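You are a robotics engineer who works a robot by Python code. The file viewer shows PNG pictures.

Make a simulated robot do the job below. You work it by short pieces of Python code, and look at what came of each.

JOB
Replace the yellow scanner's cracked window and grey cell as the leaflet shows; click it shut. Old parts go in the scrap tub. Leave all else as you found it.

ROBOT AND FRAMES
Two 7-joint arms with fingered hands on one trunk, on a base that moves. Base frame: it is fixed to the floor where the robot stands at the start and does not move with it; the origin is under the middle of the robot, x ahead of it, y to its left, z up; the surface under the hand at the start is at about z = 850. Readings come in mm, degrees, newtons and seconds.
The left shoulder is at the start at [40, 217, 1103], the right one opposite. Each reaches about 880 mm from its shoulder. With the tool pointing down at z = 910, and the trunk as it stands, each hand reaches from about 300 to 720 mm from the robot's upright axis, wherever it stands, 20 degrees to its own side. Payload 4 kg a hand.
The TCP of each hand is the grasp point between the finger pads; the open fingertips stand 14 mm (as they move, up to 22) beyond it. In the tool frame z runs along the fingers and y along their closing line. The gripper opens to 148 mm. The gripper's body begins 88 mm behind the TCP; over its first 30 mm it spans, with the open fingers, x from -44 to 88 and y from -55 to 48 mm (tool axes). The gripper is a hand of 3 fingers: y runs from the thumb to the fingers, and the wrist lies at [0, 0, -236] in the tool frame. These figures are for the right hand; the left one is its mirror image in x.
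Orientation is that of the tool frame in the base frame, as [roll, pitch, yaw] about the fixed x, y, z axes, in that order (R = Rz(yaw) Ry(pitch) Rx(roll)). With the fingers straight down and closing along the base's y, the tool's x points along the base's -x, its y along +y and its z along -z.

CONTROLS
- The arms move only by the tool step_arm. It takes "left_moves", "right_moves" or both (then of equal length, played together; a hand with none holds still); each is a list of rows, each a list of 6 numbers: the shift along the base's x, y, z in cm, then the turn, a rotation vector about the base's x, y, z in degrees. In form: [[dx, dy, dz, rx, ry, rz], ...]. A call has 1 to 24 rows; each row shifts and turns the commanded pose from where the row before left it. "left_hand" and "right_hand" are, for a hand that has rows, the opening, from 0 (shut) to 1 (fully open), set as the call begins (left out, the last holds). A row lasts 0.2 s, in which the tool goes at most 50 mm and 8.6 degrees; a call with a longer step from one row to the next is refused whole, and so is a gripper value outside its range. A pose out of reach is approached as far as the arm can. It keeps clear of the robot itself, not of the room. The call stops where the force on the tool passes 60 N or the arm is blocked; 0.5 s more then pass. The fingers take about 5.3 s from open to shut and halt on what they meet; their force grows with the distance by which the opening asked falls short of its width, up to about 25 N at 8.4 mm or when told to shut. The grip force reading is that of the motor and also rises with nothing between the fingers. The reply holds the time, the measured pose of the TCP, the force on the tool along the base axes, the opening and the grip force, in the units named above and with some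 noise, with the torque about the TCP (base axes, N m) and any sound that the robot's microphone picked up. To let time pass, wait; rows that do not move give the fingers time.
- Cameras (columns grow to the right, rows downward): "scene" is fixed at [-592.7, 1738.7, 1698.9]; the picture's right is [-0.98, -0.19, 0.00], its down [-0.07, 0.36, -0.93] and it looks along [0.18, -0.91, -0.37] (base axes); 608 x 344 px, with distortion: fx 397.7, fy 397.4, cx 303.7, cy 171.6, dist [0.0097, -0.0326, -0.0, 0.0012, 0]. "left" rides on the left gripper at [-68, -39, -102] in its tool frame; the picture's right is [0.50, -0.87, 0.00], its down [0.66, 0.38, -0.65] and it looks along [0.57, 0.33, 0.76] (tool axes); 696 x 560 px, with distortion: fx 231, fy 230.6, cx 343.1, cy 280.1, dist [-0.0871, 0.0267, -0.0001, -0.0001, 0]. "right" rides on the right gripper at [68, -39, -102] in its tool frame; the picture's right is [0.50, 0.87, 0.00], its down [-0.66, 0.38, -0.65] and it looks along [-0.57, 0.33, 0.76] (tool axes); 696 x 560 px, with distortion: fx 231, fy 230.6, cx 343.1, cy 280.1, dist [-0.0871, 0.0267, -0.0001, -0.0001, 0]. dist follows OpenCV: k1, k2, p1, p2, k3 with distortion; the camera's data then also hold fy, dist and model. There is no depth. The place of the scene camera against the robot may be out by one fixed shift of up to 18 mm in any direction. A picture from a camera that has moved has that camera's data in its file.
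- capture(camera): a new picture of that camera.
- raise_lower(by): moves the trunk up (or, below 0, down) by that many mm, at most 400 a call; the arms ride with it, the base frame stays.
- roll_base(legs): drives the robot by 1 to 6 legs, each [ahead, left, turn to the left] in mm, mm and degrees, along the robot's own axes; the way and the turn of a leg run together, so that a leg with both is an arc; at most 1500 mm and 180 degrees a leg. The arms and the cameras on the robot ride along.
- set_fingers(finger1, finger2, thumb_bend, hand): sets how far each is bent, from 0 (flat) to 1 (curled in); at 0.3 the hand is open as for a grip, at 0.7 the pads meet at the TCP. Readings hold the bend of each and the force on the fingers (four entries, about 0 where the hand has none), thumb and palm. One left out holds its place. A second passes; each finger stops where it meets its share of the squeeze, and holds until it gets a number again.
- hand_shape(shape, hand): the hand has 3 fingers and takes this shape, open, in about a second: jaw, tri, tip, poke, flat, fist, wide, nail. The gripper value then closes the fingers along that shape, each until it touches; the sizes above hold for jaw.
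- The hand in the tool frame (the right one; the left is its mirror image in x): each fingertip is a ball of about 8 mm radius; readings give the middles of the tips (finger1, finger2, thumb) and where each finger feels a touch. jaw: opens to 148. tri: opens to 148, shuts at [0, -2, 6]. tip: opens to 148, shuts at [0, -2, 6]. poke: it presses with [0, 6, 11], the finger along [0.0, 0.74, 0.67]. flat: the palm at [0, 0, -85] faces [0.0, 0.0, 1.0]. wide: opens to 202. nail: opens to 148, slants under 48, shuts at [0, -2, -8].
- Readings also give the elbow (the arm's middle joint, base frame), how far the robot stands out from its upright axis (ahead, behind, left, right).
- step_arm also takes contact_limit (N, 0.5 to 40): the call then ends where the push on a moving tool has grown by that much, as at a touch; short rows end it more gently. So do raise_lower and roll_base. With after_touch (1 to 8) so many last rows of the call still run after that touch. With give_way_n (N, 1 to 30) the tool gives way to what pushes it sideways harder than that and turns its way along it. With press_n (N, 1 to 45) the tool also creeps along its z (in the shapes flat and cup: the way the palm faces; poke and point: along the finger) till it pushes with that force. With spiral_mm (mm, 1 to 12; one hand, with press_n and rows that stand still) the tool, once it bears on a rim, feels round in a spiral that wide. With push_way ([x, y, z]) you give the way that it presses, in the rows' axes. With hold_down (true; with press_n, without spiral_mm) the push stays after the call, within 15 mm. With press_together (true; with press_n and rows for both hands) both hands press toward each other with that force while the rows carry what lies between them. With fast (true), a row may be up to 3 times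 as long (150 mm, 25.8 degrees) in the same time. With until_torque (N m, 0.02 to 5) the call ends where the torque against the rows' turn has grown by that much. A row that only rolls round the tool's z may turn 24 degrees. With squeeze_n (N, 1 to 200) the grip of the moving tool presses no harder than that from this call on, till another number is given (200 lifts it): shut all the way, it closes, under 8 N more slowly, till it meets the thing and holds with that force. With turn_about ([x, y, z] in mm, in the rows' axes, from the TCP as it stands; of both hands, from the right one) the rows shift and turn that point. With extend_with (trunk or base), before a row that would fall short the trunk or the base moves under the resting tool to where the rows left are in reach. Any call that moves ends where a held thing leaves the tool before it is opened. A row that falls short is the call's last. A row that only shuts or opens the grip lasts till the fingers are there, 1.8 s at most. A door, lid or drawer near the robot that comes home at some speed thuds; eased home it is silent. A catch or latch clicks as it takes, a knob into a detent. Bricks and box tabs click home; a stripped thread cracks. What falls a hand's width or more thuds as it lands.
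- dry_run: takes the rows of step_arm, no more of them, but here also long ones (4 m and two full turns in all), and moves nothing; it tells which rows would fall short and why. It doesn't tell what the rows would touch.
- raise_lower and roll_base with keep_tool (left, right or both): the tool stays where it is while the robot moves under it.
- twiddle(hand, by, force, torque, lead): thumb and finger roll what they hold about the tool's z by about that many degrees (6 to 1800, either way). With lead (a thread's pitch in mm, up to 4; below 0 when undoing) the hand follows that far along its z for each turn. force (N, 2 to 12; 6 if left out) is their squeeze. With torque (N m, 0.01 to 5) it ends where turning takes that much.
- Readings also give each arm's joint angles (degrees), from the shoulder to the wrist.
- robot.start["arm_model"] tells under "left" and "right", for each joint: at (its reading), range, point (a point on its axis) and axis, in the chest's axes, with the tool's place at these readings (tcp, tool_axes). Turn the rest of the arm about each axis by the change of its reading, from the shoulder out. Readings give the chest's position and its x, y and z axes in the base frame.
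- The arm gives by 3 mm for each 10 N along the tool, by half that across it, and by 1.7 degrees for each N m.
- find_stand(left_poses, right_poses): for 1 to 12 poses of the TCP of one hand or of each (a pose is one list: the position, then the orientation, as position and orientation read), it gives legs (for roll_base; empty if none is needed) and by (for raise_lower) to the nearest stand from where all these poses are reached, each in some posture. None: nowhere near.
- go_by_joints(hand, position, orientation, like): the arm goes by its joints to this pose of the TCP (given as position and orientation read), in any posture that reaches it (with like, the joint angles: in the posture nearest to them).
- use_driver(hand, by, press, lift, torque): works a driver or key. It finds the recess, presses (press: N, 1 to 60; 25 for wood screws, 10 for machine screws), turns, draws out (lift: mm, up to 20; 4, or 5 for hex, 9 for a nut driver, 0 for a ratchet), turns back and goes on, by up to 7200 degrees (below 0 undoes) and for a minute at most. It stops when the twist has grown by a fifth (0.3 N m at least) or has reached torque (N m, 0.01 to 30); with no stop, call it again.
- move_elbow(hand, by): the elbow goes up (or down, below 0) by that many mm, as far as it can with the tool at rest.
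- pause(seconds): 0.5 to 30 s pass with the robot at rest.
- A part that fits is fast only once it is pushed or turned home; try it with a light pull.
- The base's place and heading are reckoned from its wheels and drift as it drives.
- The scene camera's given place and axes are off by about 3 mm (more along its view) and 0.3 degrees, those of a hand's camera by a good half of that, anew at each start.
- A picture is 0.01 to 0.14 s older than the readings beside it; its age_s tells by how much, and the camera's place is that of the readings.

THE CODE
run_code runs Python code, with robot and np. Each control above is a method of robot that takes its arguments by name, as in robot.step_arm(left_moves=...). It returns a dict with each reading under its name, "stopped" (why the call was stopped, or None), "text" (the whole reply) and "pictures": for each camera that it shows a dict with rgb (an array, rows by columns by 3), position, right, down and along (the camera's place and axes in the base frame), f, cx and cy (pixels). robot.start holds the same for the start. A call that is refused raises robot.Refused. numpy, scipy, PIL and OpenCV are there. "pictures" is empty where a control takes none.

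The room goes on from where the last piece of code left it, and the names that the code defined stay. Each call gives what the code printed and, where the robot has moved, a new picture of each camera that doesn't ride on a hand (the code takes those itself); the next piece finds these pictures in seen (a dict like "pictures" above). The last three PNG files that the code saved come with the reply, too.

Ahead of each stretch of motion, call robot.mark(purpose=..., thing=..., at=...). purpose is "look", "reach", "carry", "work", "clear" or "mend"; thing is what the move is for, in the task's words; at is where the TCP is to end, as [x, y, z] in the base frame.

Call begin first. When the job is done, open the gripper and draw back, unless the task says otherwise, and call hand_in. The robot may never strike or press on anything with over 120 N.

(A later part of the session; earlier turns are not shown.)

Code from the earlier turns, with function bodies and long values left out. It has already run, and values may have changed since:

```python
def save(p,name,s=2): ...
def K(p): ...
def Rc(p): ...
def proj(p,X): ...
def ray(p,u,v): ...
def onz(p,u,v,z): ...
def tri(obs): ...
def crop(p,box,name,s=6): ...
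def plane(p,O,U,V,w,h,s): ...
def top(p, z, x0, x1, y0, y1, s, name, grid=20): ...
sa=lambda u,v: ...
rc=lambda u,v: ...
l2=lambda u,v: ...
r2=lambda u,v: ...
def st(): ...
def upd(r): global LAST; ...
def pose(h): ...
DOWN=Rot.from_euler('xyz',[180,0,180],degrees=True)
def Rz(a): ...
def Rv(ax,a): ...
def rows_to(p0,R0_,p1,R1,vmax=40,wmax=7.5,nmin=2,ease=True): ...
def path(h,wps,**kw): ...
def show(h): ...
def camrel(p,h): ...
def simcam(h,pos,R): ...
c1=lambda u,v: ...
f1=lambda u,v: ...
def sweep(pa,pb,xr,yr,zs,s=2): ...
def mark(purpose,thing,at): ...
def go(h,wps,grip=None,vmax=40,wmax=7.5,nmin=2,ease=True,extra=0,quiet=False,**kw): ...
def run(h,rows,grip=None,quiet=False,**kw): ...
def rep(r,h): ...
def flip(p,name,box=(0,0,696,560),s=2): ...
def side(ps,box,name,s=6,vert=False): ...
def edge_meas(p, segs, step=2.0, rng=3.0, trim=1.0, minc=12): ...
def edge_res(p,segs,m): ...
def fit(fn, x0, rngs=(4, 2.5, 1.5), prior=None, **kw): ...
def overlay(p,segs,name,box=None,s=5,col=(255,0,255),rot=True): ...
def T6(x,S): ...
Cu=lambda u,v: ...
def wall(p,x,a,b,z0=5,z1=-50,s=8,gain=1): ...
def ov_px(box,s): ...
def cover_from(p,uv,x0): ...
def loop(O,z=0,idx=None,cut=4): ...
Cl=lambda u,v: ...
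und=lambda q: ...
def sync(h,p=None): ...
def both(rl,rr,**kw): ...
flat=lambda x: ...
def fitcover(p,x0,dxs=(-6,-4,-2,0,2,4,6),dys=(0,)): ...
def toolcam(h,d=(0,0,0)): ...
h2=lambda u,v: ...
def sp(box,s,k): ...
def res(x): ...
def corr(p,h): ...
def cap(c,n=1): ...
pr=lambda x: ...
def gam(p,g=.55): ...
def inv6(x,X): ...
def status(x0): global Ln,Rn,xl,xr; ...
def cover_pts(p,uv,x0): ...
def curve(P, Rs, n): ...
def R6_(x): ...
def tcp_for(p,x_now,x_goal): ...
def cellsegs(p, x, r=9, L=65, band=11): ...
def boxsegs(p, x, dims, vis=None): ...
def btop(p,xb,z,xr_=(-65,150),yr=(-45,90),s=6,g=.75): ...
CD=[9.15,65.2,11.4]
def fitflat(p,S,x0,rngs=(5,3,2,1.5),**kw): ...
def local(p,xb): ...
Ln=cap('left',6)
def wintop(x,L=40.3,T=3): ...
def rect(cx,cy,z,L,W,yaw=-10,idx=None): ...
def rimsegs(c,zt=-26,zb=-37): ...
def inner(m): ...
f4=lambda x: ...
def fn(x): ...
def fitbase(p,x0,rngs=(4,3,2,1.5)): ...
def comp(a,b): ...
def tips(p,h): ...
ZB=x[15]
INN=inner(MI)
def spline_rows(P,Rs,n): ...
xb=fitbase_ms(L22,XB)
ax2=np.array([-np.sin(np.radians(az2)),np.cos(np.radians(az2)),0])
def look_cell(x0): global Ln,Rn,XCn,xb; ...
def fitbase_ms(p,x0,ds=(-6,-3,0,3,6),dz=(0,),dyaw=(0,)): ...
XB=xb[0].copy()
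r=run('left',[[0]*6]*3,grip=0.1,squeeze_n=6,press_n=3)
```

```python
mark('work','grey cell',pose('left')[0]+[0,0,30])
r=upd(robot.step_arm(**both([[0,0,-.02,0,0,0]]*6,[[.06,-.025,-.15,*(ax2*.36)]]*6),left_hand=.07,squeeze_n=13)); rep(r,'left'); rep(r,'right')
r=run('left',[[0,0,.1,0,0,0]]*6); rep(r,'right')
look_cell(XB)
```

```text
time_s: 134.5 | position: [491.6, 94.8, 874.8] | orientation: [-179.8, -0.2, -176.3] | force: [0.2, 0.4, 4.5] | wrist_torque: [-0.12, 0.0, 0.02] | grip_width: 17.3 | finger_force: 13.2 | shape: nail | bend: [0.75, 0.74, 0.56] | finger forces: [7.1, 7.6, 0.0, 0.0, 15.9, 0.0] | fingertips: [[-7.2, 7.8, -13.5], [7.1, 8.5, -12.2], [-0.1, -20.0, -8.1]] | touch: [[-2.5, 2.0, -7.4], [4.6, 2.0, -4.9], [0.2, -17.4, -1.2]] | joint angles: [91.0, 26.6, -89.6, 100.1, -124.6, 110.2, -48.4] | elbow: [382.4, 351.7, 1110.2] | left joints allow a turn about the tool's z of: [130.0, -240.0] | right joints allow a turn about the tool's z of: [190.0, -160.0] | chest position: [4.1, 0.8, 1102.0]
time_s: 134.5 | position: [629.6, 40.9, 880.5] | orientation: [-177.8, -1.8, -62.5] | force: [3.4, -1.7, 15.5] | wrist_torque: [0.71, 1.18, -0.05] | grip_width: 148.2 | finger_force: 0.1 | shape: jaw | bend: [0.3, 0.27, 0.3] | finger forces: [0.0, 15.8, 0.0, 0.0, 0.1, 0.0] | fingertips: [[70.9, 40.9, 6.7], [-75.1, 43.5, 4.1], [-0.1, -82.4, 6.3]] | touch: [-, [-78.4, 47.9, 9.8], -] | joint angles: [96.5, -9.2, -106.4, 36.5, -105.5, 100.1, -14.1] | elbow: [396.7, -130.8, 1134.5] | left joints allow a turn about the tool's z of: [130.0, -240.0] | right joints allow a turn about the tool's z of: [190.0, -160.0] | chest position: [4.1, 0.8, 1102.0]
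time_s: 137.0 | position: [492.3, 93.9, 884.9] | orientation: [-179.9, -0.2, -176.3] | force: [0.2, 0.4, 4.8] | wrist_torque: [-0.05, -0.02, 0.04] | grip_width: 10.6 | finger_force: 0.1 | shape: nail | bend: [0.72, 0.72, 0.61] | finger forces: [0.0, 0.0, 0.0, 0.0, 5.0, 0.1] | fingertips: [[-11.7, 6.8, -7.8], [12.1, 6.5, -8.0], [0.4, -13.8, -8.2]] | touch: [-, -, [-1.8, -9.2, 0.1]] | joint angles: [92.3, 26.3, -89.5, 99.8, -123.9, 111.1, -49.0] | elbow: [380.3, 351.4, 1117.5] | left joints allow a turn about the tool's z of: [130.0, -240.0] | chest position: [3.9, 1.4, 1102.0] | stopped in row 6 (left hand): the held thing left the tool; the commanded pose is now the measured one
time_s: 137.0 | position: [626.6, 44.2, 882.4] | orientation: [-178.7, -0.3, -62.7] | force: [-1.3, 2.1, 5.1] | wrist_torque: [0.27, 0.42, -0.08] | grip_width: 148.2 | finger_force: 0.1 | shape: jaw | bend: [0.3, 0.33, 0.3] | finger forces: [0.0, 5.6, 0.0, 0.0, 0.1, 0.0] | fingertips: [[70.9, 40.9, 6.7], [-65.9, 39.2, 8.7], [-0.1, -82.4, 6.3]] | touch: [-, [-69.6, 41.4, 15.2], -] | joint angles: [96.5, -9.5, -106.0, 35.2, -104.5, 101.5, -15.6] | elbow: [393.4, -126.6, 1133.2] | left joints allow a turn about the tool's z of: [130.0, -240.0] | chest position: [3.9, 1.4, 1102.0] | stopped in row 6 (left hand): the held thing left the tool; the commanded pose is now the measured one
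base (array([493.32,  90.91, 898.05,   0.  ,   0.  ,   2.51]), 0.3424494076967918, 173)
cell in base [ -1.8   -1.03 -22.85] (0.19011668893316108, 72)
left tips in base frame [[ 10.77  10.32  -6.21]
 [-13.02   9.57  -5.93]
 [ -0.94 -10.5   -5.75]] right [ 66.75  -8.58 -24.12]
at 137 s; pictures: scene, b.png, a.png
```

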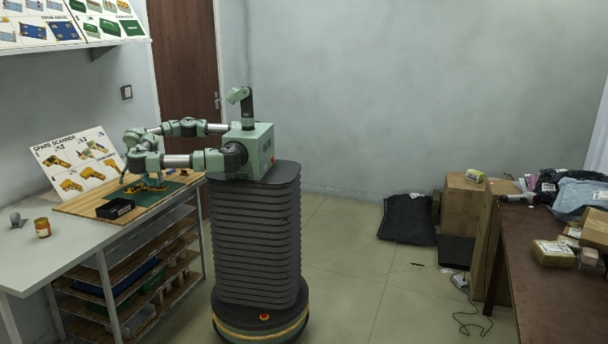

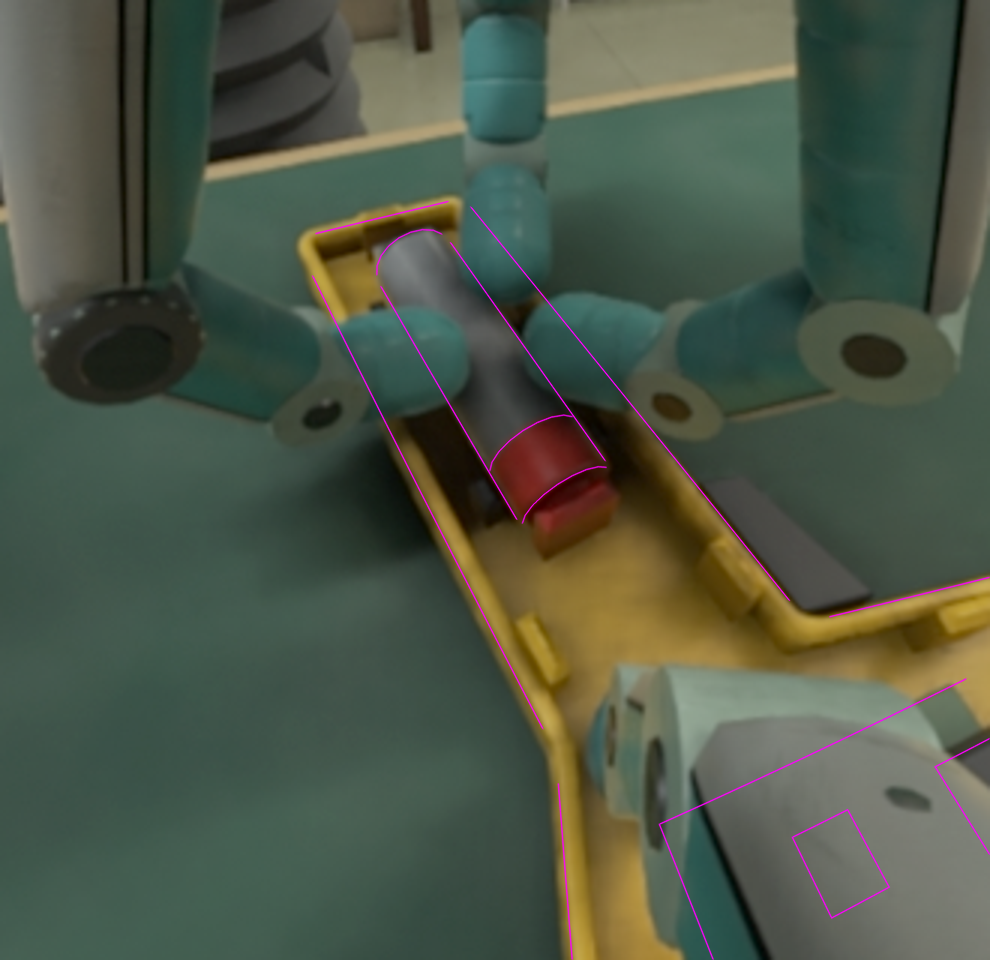

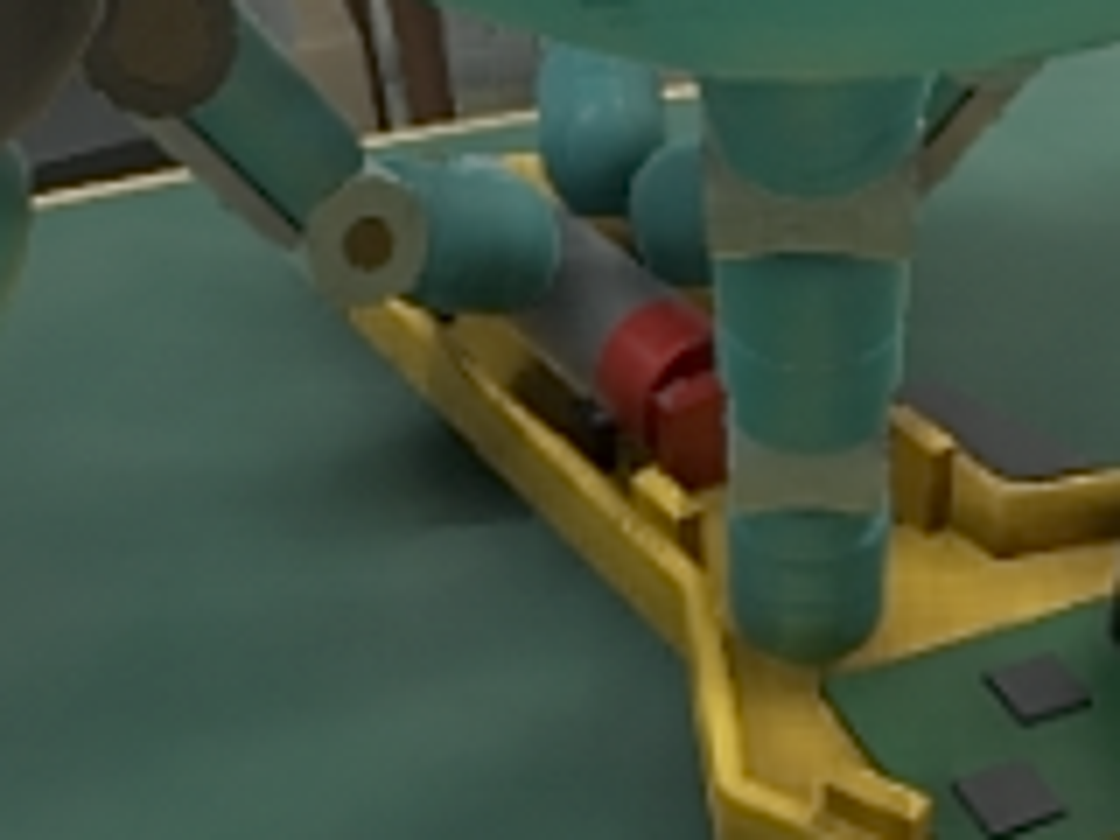

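```python
def fitbase(p,x0,rngs=(4,3,2,1.5)):
    S=np.concatenate([INN,rimsegs(inv6(x0,p['position']),-26,ZB)])
    x,e,n=fitflat(p,S,x0,rngs=rngs,minc=5,prior=lambda x:np.ones(30)*(x[2]-900.3)*.15); return x,e,n,T6(x,S)
mark('mend','grey cell',pose('left')[0]+[0,2,-10])
r=run('left',[[0,.1,.1,0,0,-.5]]*2+[[0]*6],grip=.225)
look_cell(XB)
```

```text
time_s: 138.4 | position: [491.4, 95.3, 884.1] | orientation: [-179.9, -0.4, -177.5] | force: [0.3, 0.7, 0.0] | wrist_torque: [0.05, -0.01, -0.01] | grip_width: 34.5 | finger_force: 0.0 | shape: nail | bend: [0.66, 0.66, 0.54] | finger forces: [0.0, 0.1, 0.0, 0.1, 0.1, 0.1] | fingertips: [[-20.6, 12.4, -8.2], [20.9, 11.8, -8.2], [0.8, -25.1, -8.1]] | joint angles: [92.4, 26.6, -89.7, 100.1, -123.6, 111.0, -50.0] | elbow: [381.9, 350.2, 1114.8] | left joints allow a turn about the tool's z of: [130.0, -250.0] | chest position: [6.2, 0.3, 1102.1]
base (array([489.37,  90.79, 901.83,   0.  ,   0.  ,   2.99]), 0.2288404052196995, 249)
cell in base [ -1.62   0.32 -24.5 ] (0.2380961749928632, 104)
left tips in base frame [[ 21.19  16.66  -7.76]
 [-20.31  16.41  -7.44]
 [ -0.53 -20.66  -7.77]] right [ 72.4   -7.81 -29.01]
at 139 s; pictures: scene, b.png, a.png
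```

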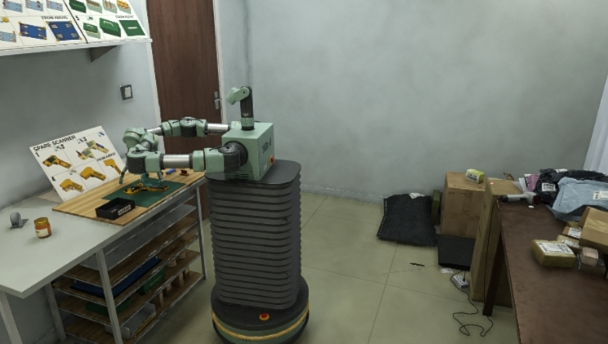

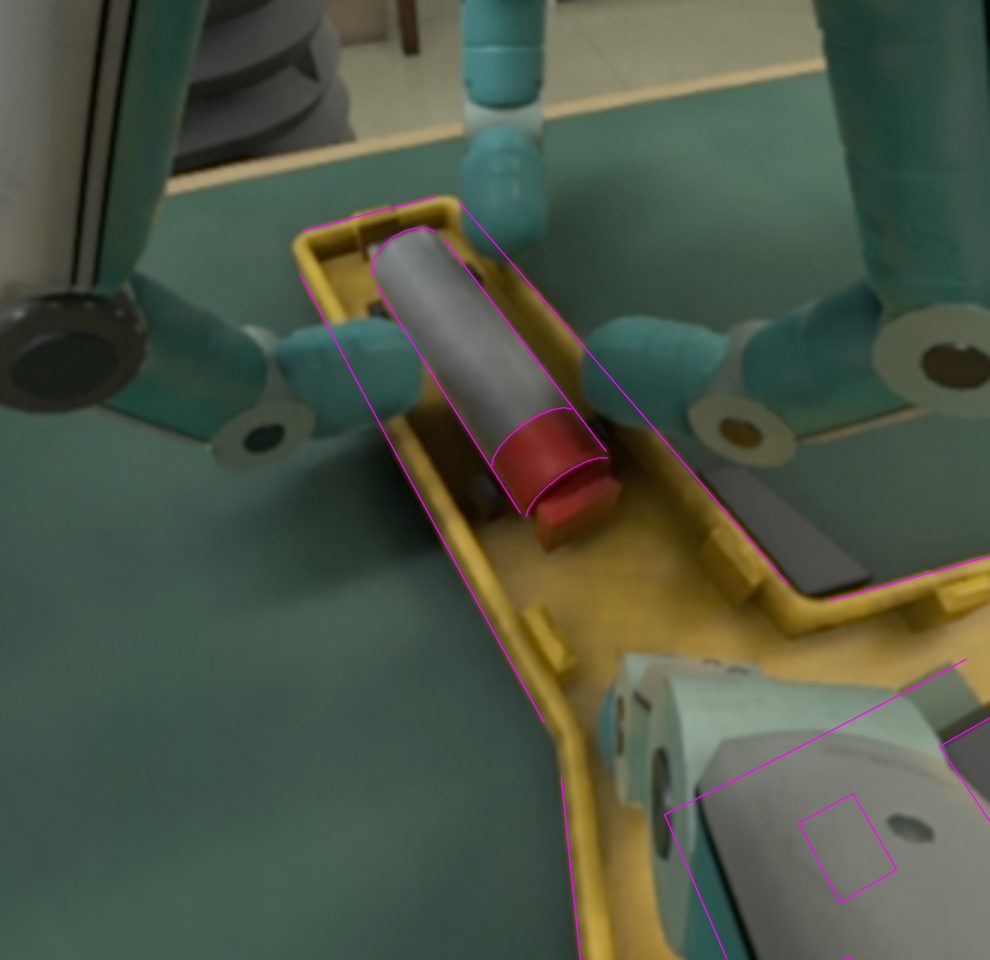

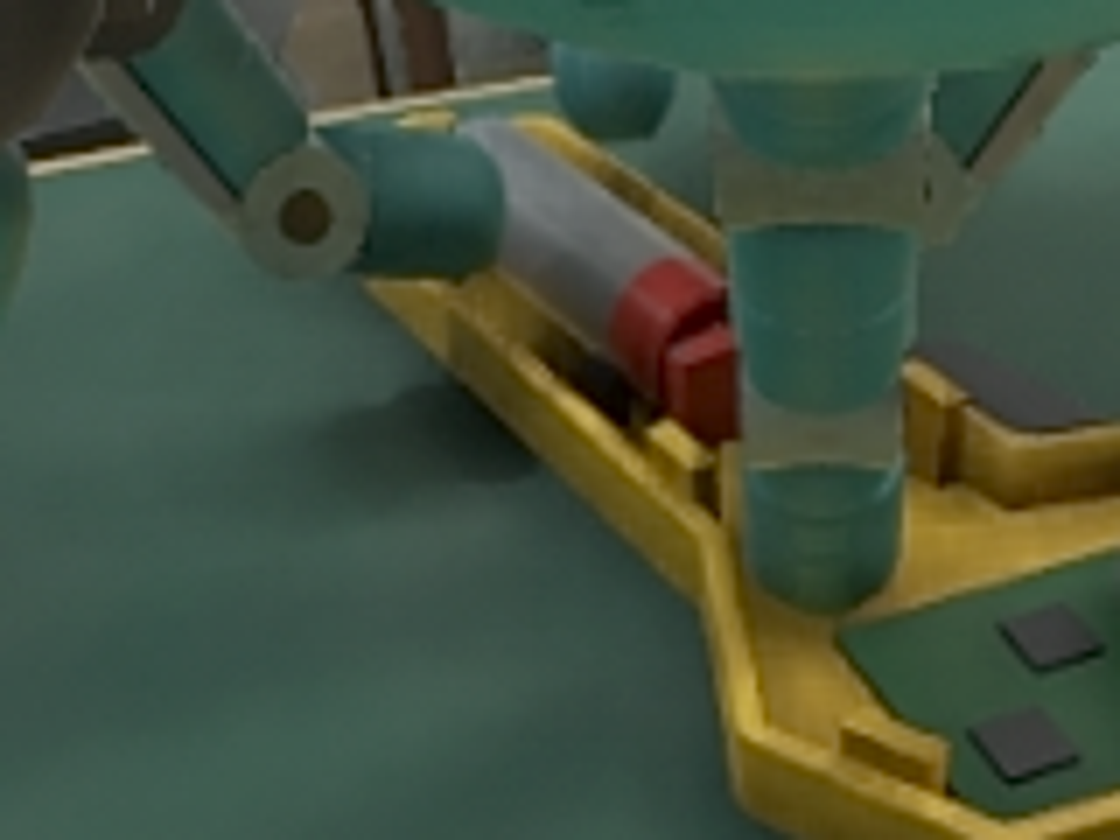

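```python
r=upd(robot.step_arm(**both([[0,.035,-.2,-.5,0,.1]]*4,[[.04,-.02,-.12,*(ax2*.3)]]*4))); rep(r,'left'); rep(r,'right')
r=run('left',[[0]*6]*4,press_n=3)
r=run('left',[[0]*6]*3,grip=0.1,squeeze_n=5,press_n=3); rep(r,'right')
look_cell(xb[0])
```

```text
time_s: 140.3 | position: [491.7, 96.6, 876.6] | orientation: [-178.1, -0.2, -177.1] | force: [0.6, 1.8, 2.3] | wrist_torque: [0.08, 0.0, 0.02] | grip_width: 34.5 | finger_force: 0.2 | shape: nail | bend: [0.66, 0.66, 0.54] | finger forces: [1.3, 1.3, 0.0, 0.0, 0.0, 0.0] | fingertips: [[-20.6, 12.4, -8.2], [20.9, 11.8, -8.2], [0.8, -25.1, -8.1]] | touch: [[-15.8, 13.5, -0.6], [14.6, 14.6, -0.8], -] | joint angles: [90.6, 27.9, -88.7, 100.9, -123.8, 108.9, -49.1] | elbow: [378.0, 361.1, 1108.6] | left joints allow a turn about the tool's z of: [130.0, -250.0] | right joints allow a turn about the tool's z of: [190.0, -160.0] | chest position: [5.2, 1.3, 1102.2]
time_s: 140.3 | position: [628.7, 42.2, 880.6] | orientation: [-178.0, -1.5, -62.8] | force: [2.2, -1.1, 8.6] | wrist_torque: [0.4, 0.67, -0.02] | grip_width: 147.6 | finger_force: 0.0 | shape: jaw | bend: [0.3, 0.28, 0.3] | finger forces: [0.0, 9.0, 0.1, 0.1, 0.0, 0.0] | fingertips: [[70.9, 40.9, 6.7], [-73.0, 42.6, 5.2], [-0.1, -82.4, 6.3]] | touch: [-, [-75.6, 46.4, 11.0], -] | joint angles: [96.5, -9.4, -106.3, 36.1, -105.2, 100.3, -14.2] | elbow: [393.9, -130.3, 1133.3] | left joints allow a turn about the tool's z of: [130.0, -250.0] | right joints allow a turn about the tool's z of: [190.0, -160.0] | chest position: [5.2, 1.3, 1102.2]
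time_s: 141.7 | position: [491.5, 96.7, 877.0] | orientation: [-178.1, -0.1, -177.1] | force: [0.1, -1.0, 2.6] | mean force: [-0.05, -0.47, 3.2] | wrist_torque: [0.05, 0.0, -0.05] | grip_width: 33.2 | finger_force: 0.1 | shape: nail | bend: [0.66, 0.66, 0.54] | finger forces: [1.9, 1.2, 0.0, 0.0, 0.0, 0.1] | fingertips: [[-20.6, 12.4, -8.2], [20.9, 11.8, -8.2], [0.8, -25.1, -8.1]] | touch: [[-15.3, 14.7, -0.3], [15.0, 14.3, 0.2], -] | joint angles: [90.6, 28.0, -88.7, 100.9, -123.8, 108.9, -49.2] | elbow: [378.0, 361.1, 1108.6] | left joints allow a turn about the tool's z of: [130.0, -250.0] | chest position: [5.0, 1.2, 1102.2]
time_s: 143.2 | position: [491.1, 98.5, 874.8] | orientation: [-178.0, -0.2, -177.1] | force: [0.2, 1.7, 2.8] | mean force: [0.44, 0.82, 1.32] | wrist_torque: [0.0, 0.04, -0.02] | grip_width: 22.1 | finger_force: 5.0 | shape: nail | bend: [0.71, 0.71, 0.56] | finger forces: [3.2, 3.0, 0.0, 0.1, 5.1, 0.0] | fingertips: [[-12.7, 10.0, -10.4], [13.6, 8.4, -10.1], [0.0, -19.5, -8.6]] | touch: [[-11.1, 2.8, -2.4], [11.1, 3.1, -2.2], [0.7, -14.9, -2.0]] | joint angles: [90.4, 28.1, -88.7, 100.9, -123.9, 108.8, -49.1] | elbow: [378.3, 364.5, 1104.5] | left joints allow a turn about the tool's z of: [130.0, -250.0] | chest position: [4.8, 1.6, 1102.2]
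time_s: 143.2 | position: [627.8, 42.0, 881.6] | orientation: [-178.2, -1.0, -62.8] | force: [1.8, 1.4, 10.4] | mean force: [1.15, 0.47, 11.1] | wrist_torque: [0.5, 0.75, -0.09] | grip_width: 148.0 | finger_force: 0.0 | shape: jaw | bend: [0.3, 0.3, 0.3] | finger forces: [0.0, 10.5, 0.1, 0.0, 0.0, 0.0] | fingertips: [[70.9, 40.9, 6.7], [-71.7, 40.9, 5.8], [-0.1, -82.4, 6.3]] | touch: [-, [-74.1, 46.1, 12.1], -] | joint angles: [96.5, -9.1, -106.1, 36.4, -105.0, 100.5, -14.1] | elbow: [393.0, -130.5, 1135.1] | left joints allow a turn about the tool's z of: [130.0, -250.0] | chest position: [4.8, 1.6, 1102.2]
base (array([489.18,  92.65, 900.41,   0.  ,   0.  ,   3.08]), 0.20630302781332616, 242)
cell in base [ -1.76  -0.78 -25.  ] (0.18060607705251908, 105)
left tips in base frame [[ 14.35  15.46 -14.89]
 [-11.96  13.97 -15.04]
 [  1.52 -14.03 -15.61]] right [ 68.3   -6.92 -26.73]
at 143 s; pictures: scene, b.png, a.png
```

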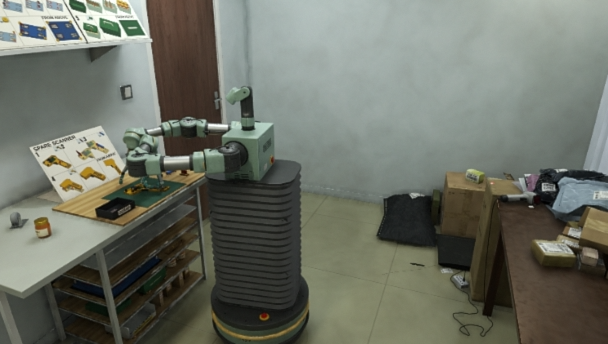

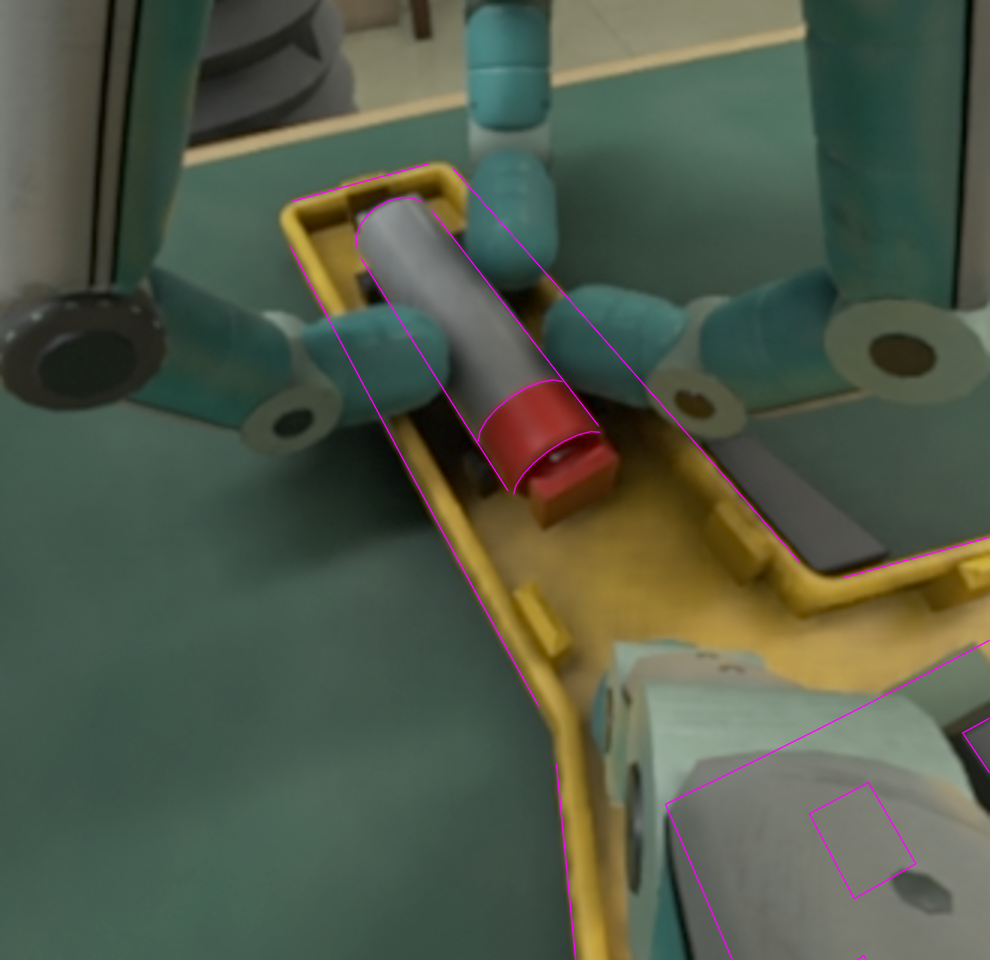

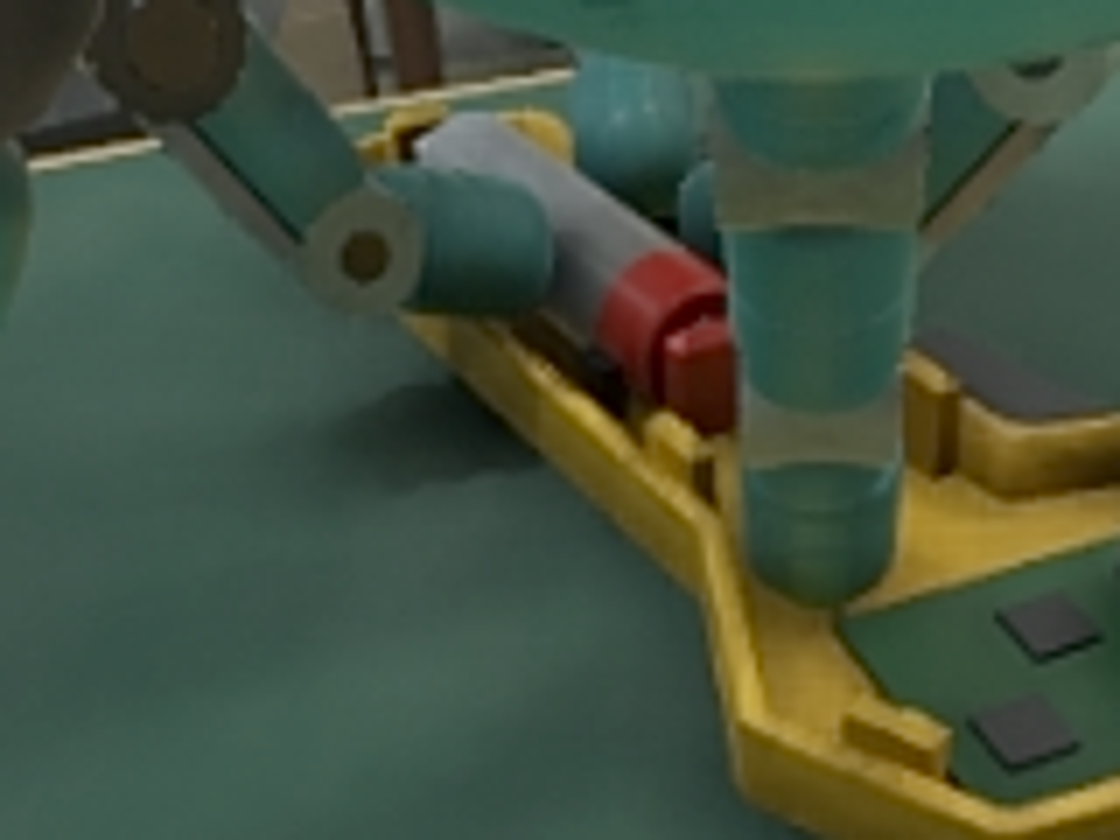

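```python
mark('work','grey cell',pose('left')[0]+[0,0,30])
r=run('left',[[0]*6]*5,press_n=6)
r=run('left',[[0,0,.15,0,0,0]]*4+[[0]*6]*2); rep(r,'right')
look_cell(xb[0])
```

```text
time_s: 144.4 | position: [491.2, 98.6, 874.3] | orientation: [-177.9, -0.1, -177.0] | force: [-1.0, 1.7, 5.7] | mean force: [-0.27, 1.69, 5.25] | wrist_torque: [-0.03, -0.01, -0.01] | grip_width: 22.0 | finger_force: 5.0 | shape: nail | bend: [0.72, 0.72, 0.56] | finger forces: [4.9, 3.8, 0.0, 0.0, 6.6, 0.1] | fingertips: [[-13.1, 8.3, -8.9], [13.6, 8.4, -10.1], [0.0, -19.5, -8.6]] | touch: [[-11.1, 4.8, -2.4], [10.6, 3.8, -1.6], [1.3, -15.4, -2.6]] | joint angles: [90.4, 28.1, -88.7, 100.9, -123.9, 108.7, -49.1] | elbow: [378.3, 364.5, 1104.5] | left joints allow a turn about the tool's z of: [130.0, -250.0] | chest position: [3.5, 1.4, 1101.8]
time_s: 146.2 | position: [490.7, 98.4, 877.9] | orientation: [-178.1, -0.2, -177.1] | force: [0.3, 0.5, -0.5] | mean force: [-0.07, 0.18, -0.35] | wrist_torque: [0.01, -0.01, 0.0] | grip_width: 20.3 | finger_force: 4.9 | shape: nail | bend: [0.71, 0.71, 0.57] | finger forces: [3.1, 3.0, 0.0, 0.0, 6.6, 0.0] | fingertips: [[-13.1, 8.3, -8.9], [13.7, 9.3, -8.8], [-0.3, -19.9, -7.8]] | touch: [[-10.5, 2.7, -1.5], [11.6, 2.9, -0.5], [1.3, -15.2, -2.1]] | joint angles: [90.8, 28.1, -88.7, 100.8, -123.6, 109.0, -49.4] | elbow: [376.2, 361.2, 1105.8] | left joints allow a turn about the tool's z of: [130.0, -250.0] | chest position: [4.7, 0.8, 1102.3]
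time_s: 146.2 | position: [627.9, 42.0, 881.5] | orientation: [-178.2, -1.0, -62.8] | force: [0.6, 0.8, 11.4] | mean force: [0.26, 0.78, 10.52] | wrist_torque: [0.49, 0.81, -0.06] | grip_width: 148.0 | finger_force: 0.0 | shape: jaw | bend: [0.3, 0.3, 0.3] | finger forces: [0.0, 11.1, 0.1, 0.1, 0.1, 0.1] | fingertips: [[70.9, 40.9, 6.7], [-71.7, 40.9, 5.8], [-0.1, -82.4, 6.3]] | touch: [-, [-74.8, 45.8, 11.6], -] | joint angles: [96.5, -9.1, -106.1, 36.4, -105.0, 100.5, -14.1] | elbow: [395.3, -131.8, 1138.0] | left joints allow a turn about the tool's z of: [130.0, -250.0] | chest position: [4.7, 0.8, 1102.3]
base (array([489.63,  94.09, 900.83,   0.  ,   0.  ,   3.23]), 0.2418164402958652, 243)
cell in base [ -0.63  -1.01 -22.51] (0.21235893002123454, 103)
left tips in base frame [[ 15.52  14.11 -13.73]
 [-11.27  15.24 -13.75]
 [  2.57 -14.05 -13.85]] right [ 67.9   -8.45 -27.22]
at 146 s; pictures: scene, b.png, a.png
```

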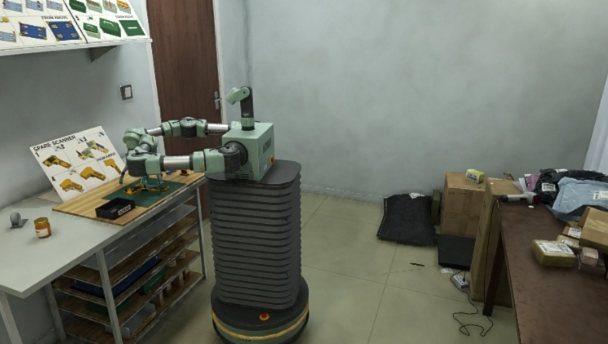

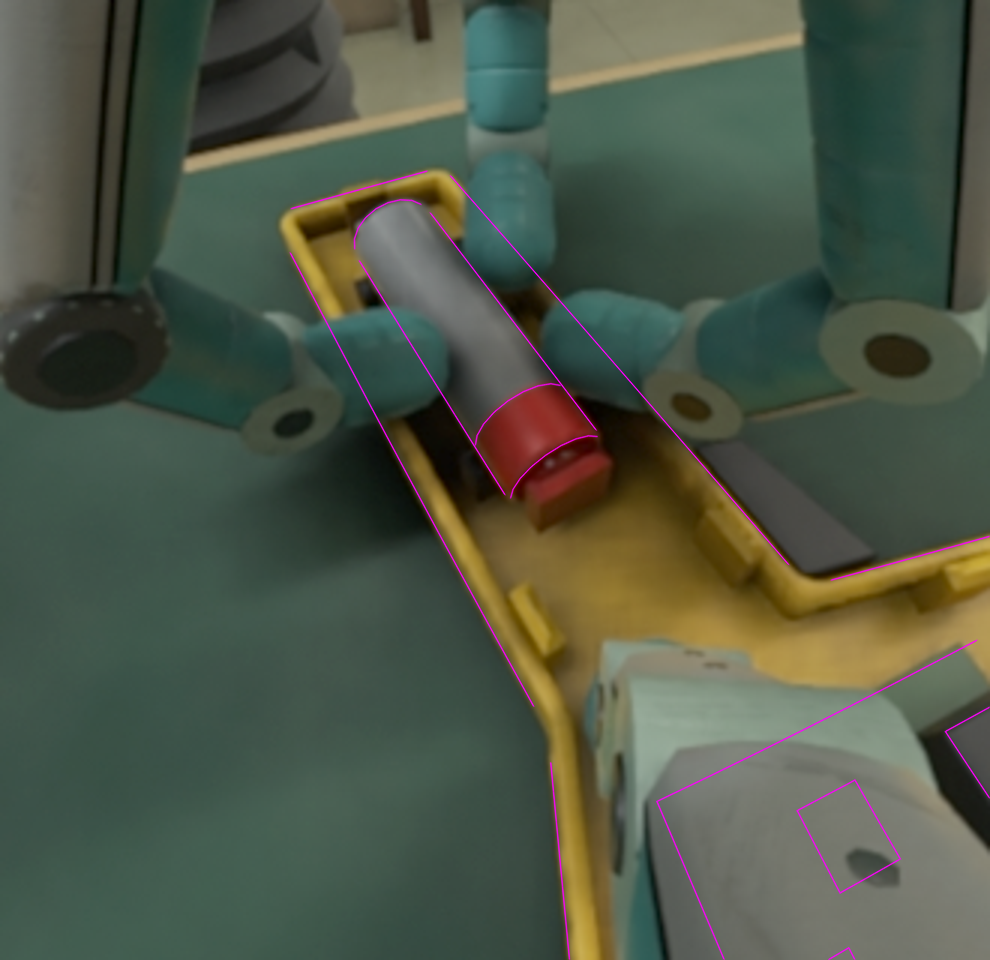

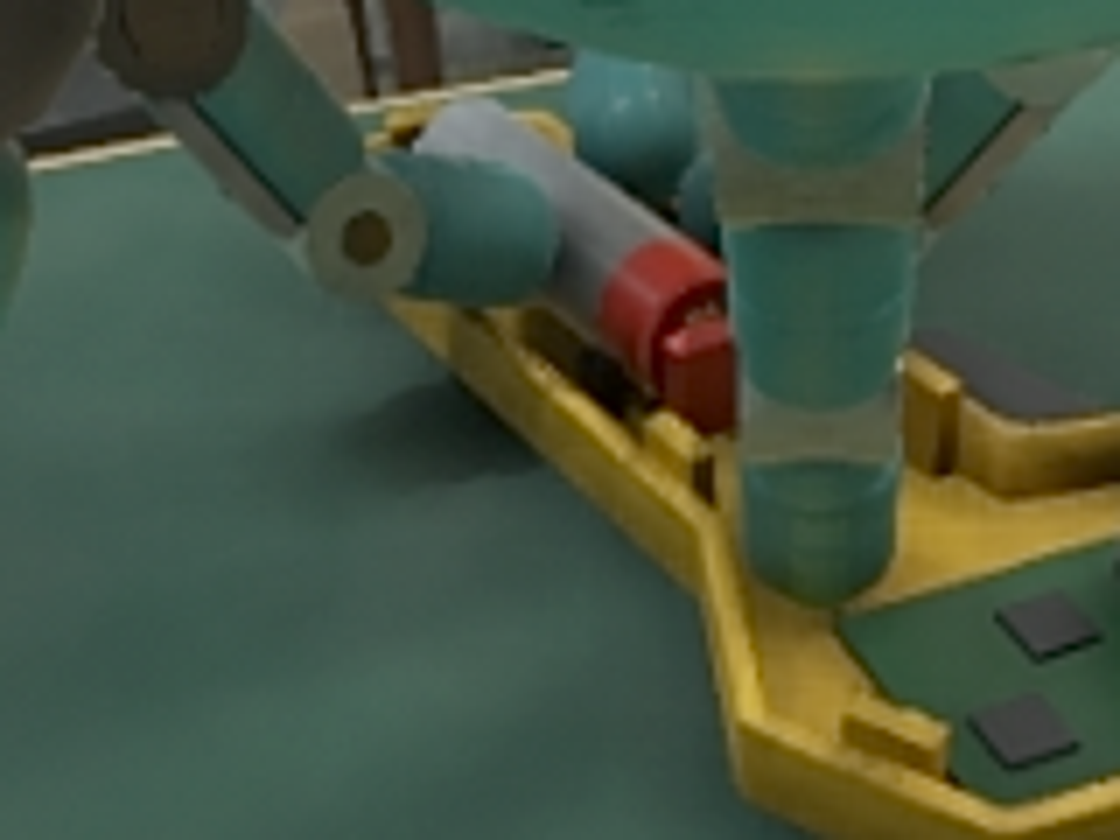

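```python
mark('carry','grey cell',[538,335,885])
def inhand_cell(p,x0):
    o=fit(lambda x:[(p,cellsegs(p,np.array([*x[:3],0,x[4],x[3]]),*CD))],x0,rngs=(4,3,2,1.5),step=1.2,trim=.5)
    return o[0],p['R'].inv().apply(o[0][:3]-p['tcp']),o[1:]
c0=inhand_cell(Ln,[*XCn[:3],XCn[5],0]); print(c0)
XB=xb[0].copy()
r=run('left',[[0,0,.3,0,0,0]]*2+[[0,0,.6,0,0,0]]*3)
Ln=cap('left',4); c1=inhand_cell(Ln,[*(Ln['tcp']+Ln['R'].apply(c0[1])),c0[0][3],0]); print(c1)
overlay(gam(Ln,.7),cellsegs(Ln,np.array([*c1[0][:3],0,c1[0][4],c1[0][3]]),*CD),'b.png',(180,60,510,380),3)
```

```text
(array([489.88,  92.8 , 879.31,   2.84,  -0.95]), array([ 2.13, -6.92, -0.55]), (0.18935824549293243, 102))
time_s: 147.8 | position: [490.9, 98.5, 901.3] | orientation: [-177.9, -0.2, -177.1] | force: [0.6, 0.9, -0.4] | wrist_torque: [0.0, -0.02, 0.02] | grip_width: 20.3 | finger_force: 4.5 | shape: nail | bend: [0.71, 0.71, 0.57] | finger forces: [3.0, 3.1, 0.0, 0.1, 6.6, 0.0] | fingertips: [[-13.1, 8.3, -8.9], [13.7, 9.3, -8.8], [-0.3, -19.9, -7.8]] | touch: [[-10.9, 2.8, -1.4], [10.9, 2.5, -0.5], [1.0, -14.4, -1.9]] | joint angles: [93.5, 28.1, -88.2, 100.8, -121.9, 110.8, -50.2] | elbow: [379.7, 363.2, 1124.2] | left joints allow a turn about the tool's z of: [130.0, -250.0] | chest position: [4.6, 0.9, 1102.3]
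(array([488.79,  91.92, 904.06,   3.01,  -2.43]), array([ 0.79, -6.98, -2.26]), (0.11763313948131403, 83))
at 148 s; pictures: scene, b.png
```

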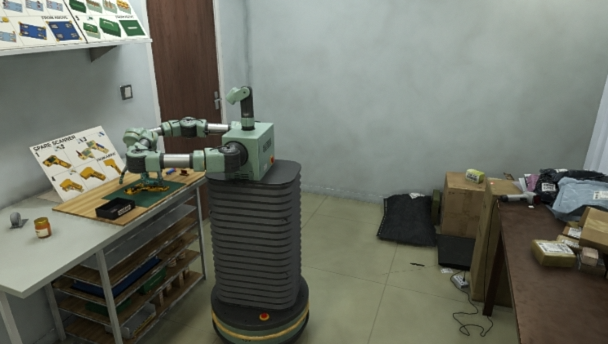

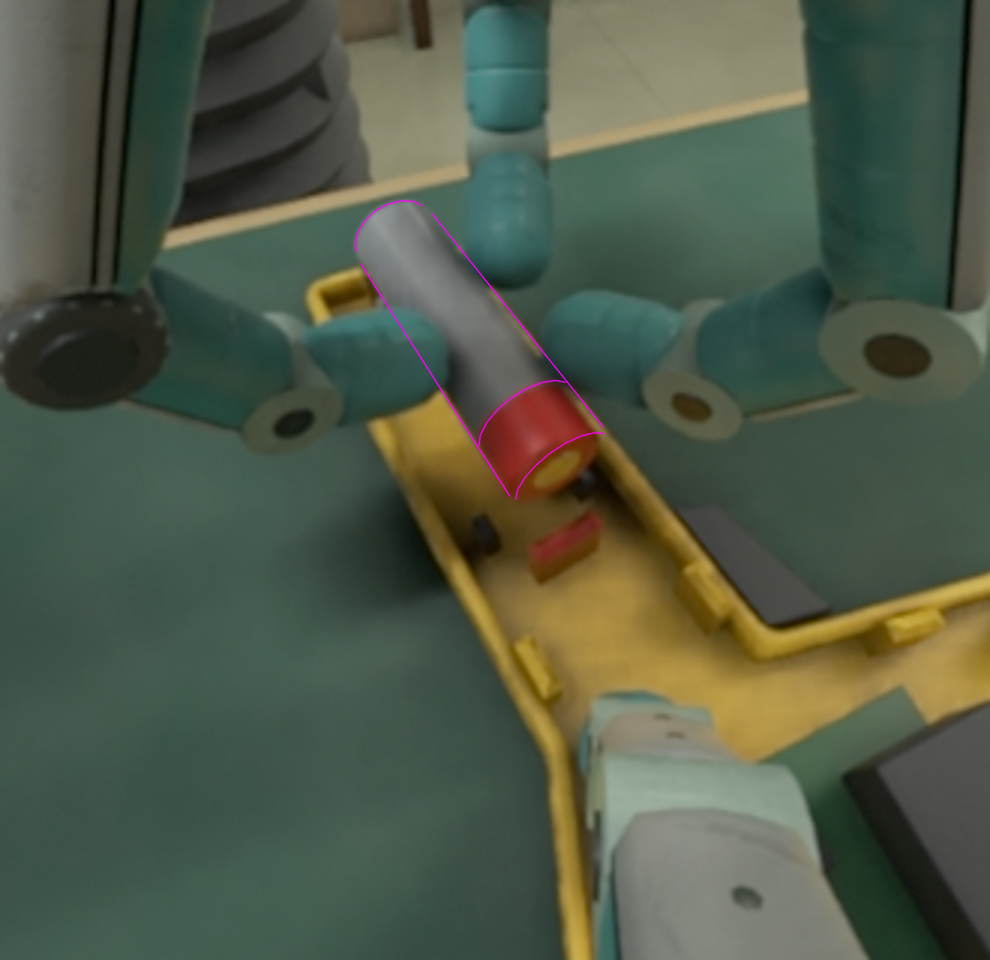

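```python
sync('left',Ln); p0,R_=pose('left'); sync('right')
rl=spline_rows([p0,[492,125,925],[520,260,932],[538,340,925],[540,350,897]],[R_,Rz(-9.3)*DOWN],16)
rr=[[0]*6]*2+[[-.04,.02,.15,*(-ax2*.4)]]*4+[[0,0,.5,0,0,0],[0,0,1.2,0,0,0],[-.5,-.5,1.6,0,0,0],[-1,-1.5,1.6,0,0,0],[-1,-2,1,0,0,0]]
def safe(**a):
    t=robot.dry_run(**{k:v for k,v in a.items() if k.endswith('_moves')})['text']
    assert t.startswith('every row is in reach'),t
    return upd(robot.step_arm(**a))
r=safe(**both(rl,rr)); rep(r,'left'); rep(r,'right')
L30=cap('left',3); R30=cap('right',6)
flip(gam(L30,.6),'b.png',(120,60,560,400),2); flip(gam(R30,.8),'a.png',(150,180,550,420),3)
```

```text
time_s: 152.2 | position: [543.1, 349.0, 894.3] | orientation: [179.9, 0.2, 171.0] | force: [0.4, -0.1, -0.8] | wrist_torque: [0.0, 0.02, -0.03] | grip_width: 20.3 | finger_force: 4.8 | shape: nail | bend: [0.71, 0.71, 0.57] | finger forces: [3.0, 2.9, 0.1, 0.0, 6.5, 0.0] | fingertips: [[-13.1, 8.3, -8.9], [13.7, 9.3, -8.8], [-0.3, -19.9, -7.8]] | touch: [[-10.5, 2.7, 0.0], [11.5, 3.1, -1.2], [0.6, -14.5, -1.9]] | joint angles: [99.7, 50.9, -99.7, 86.3, -117.9, 106.6, -98.0] | elbow: [294.4, 481.4, 1140.3] | left joints allow a turn about the tool's z of: [70.0, -290.0] | right joints allow a turn about the tool's z of: [190.0, -160.0] | chest position: [6.0, 0.9, 1101.7]
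time_s: 152.2 | position: [606.2, 4.5, 942.0] | orientation: [-178.2, -1.0, -62.6] | force: [0.4, 0.2, -0.4] | wrist_torque: [0.0, 0.0, -0.04] | grip_width: 147.8 | finger_force: 0.0 | shape: jaw | bend: [0.3, 0.29, 0.3] | finger forces: [0.1, 0.0, 0.0, 0.0, 0.1, 0.0] | fingertips: [[70.9, 40.9, 6.7], [-71.7, 40.9, 5.8], [-0.1, -82.4, 6.3]] | joint angles: [104.4, 1.6, -104.5, 55.5, -104.1, 103.1, -7.9] | elbow: [396.0, -196.0, 1185.7] | left joints allow a turn about the tool's z of: [70.0, -290.0] | right joints allow a turn about the tool's z of: [190.0, -160.0] | chest position: [6.0, 0.9, 1101.7]
at 152 s; pictures: scene, b.png, a.png
```

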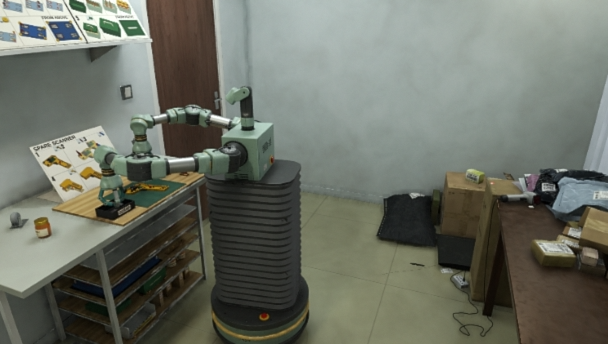

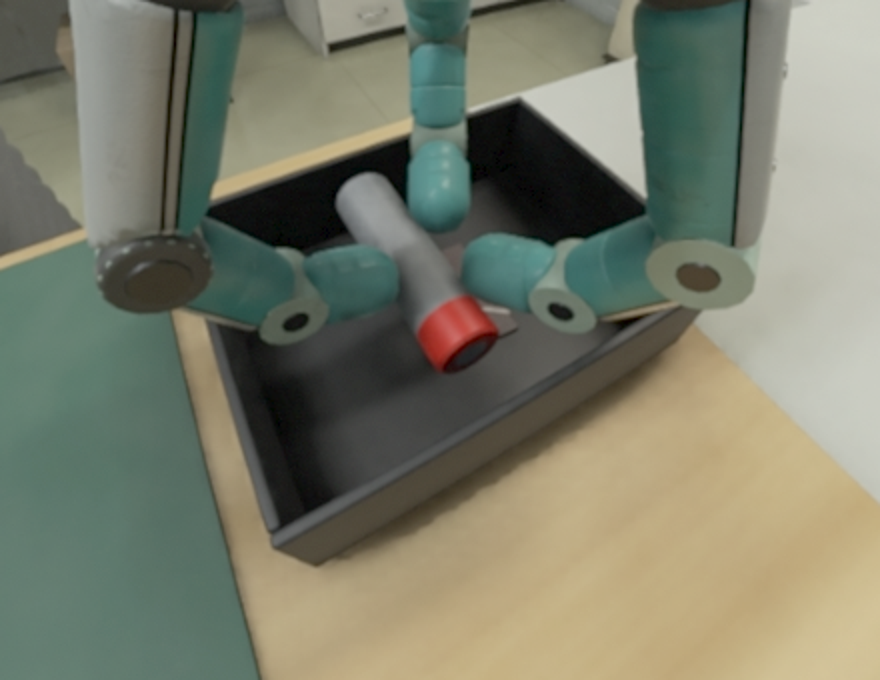

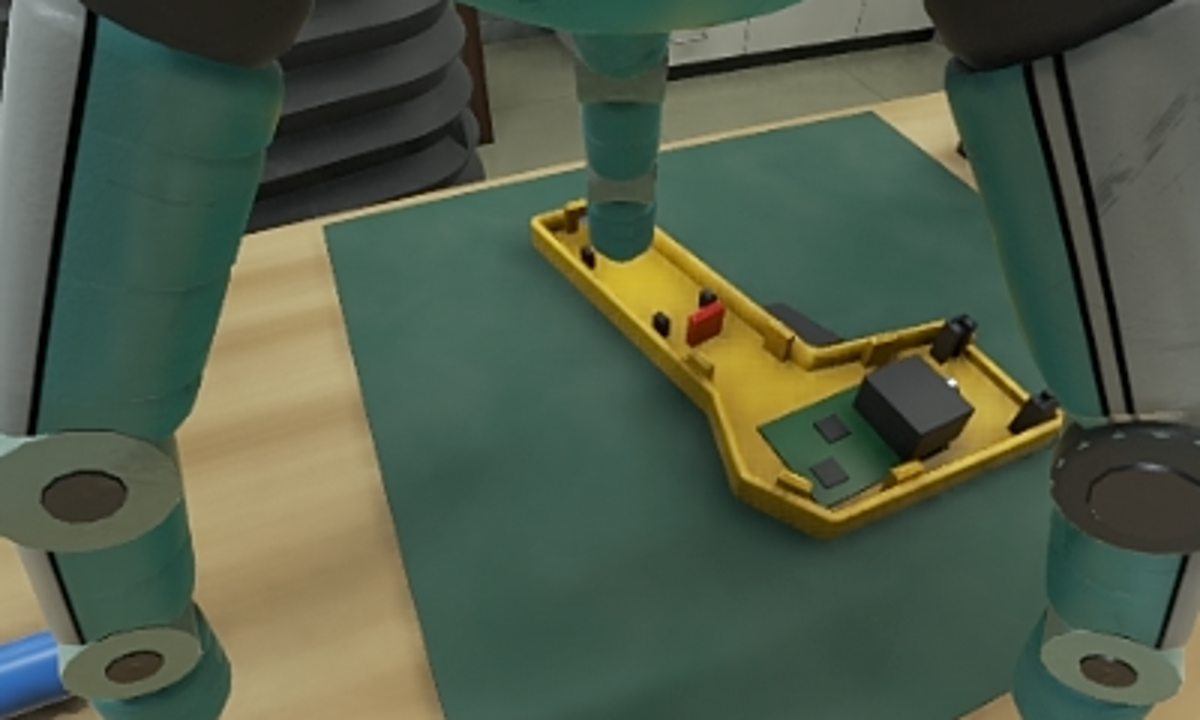

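```python
import inspect
from PIL import Image
L40=cap('left',3); R40=cap('right',3); S40=cap('scene',3)
for n,p in (('l40',L40),('r40',R40),('s40',S40)):
    im=Image.fromarray(np.clip(p['rgb'],0,255).astype('uint8')); im=im.resize((im.width*2,im.height*2),Image.LANCZOS); im.save(n+'.png')
```

```text
at 152 s; pictures: l40.png, r40.png, s40.png
```

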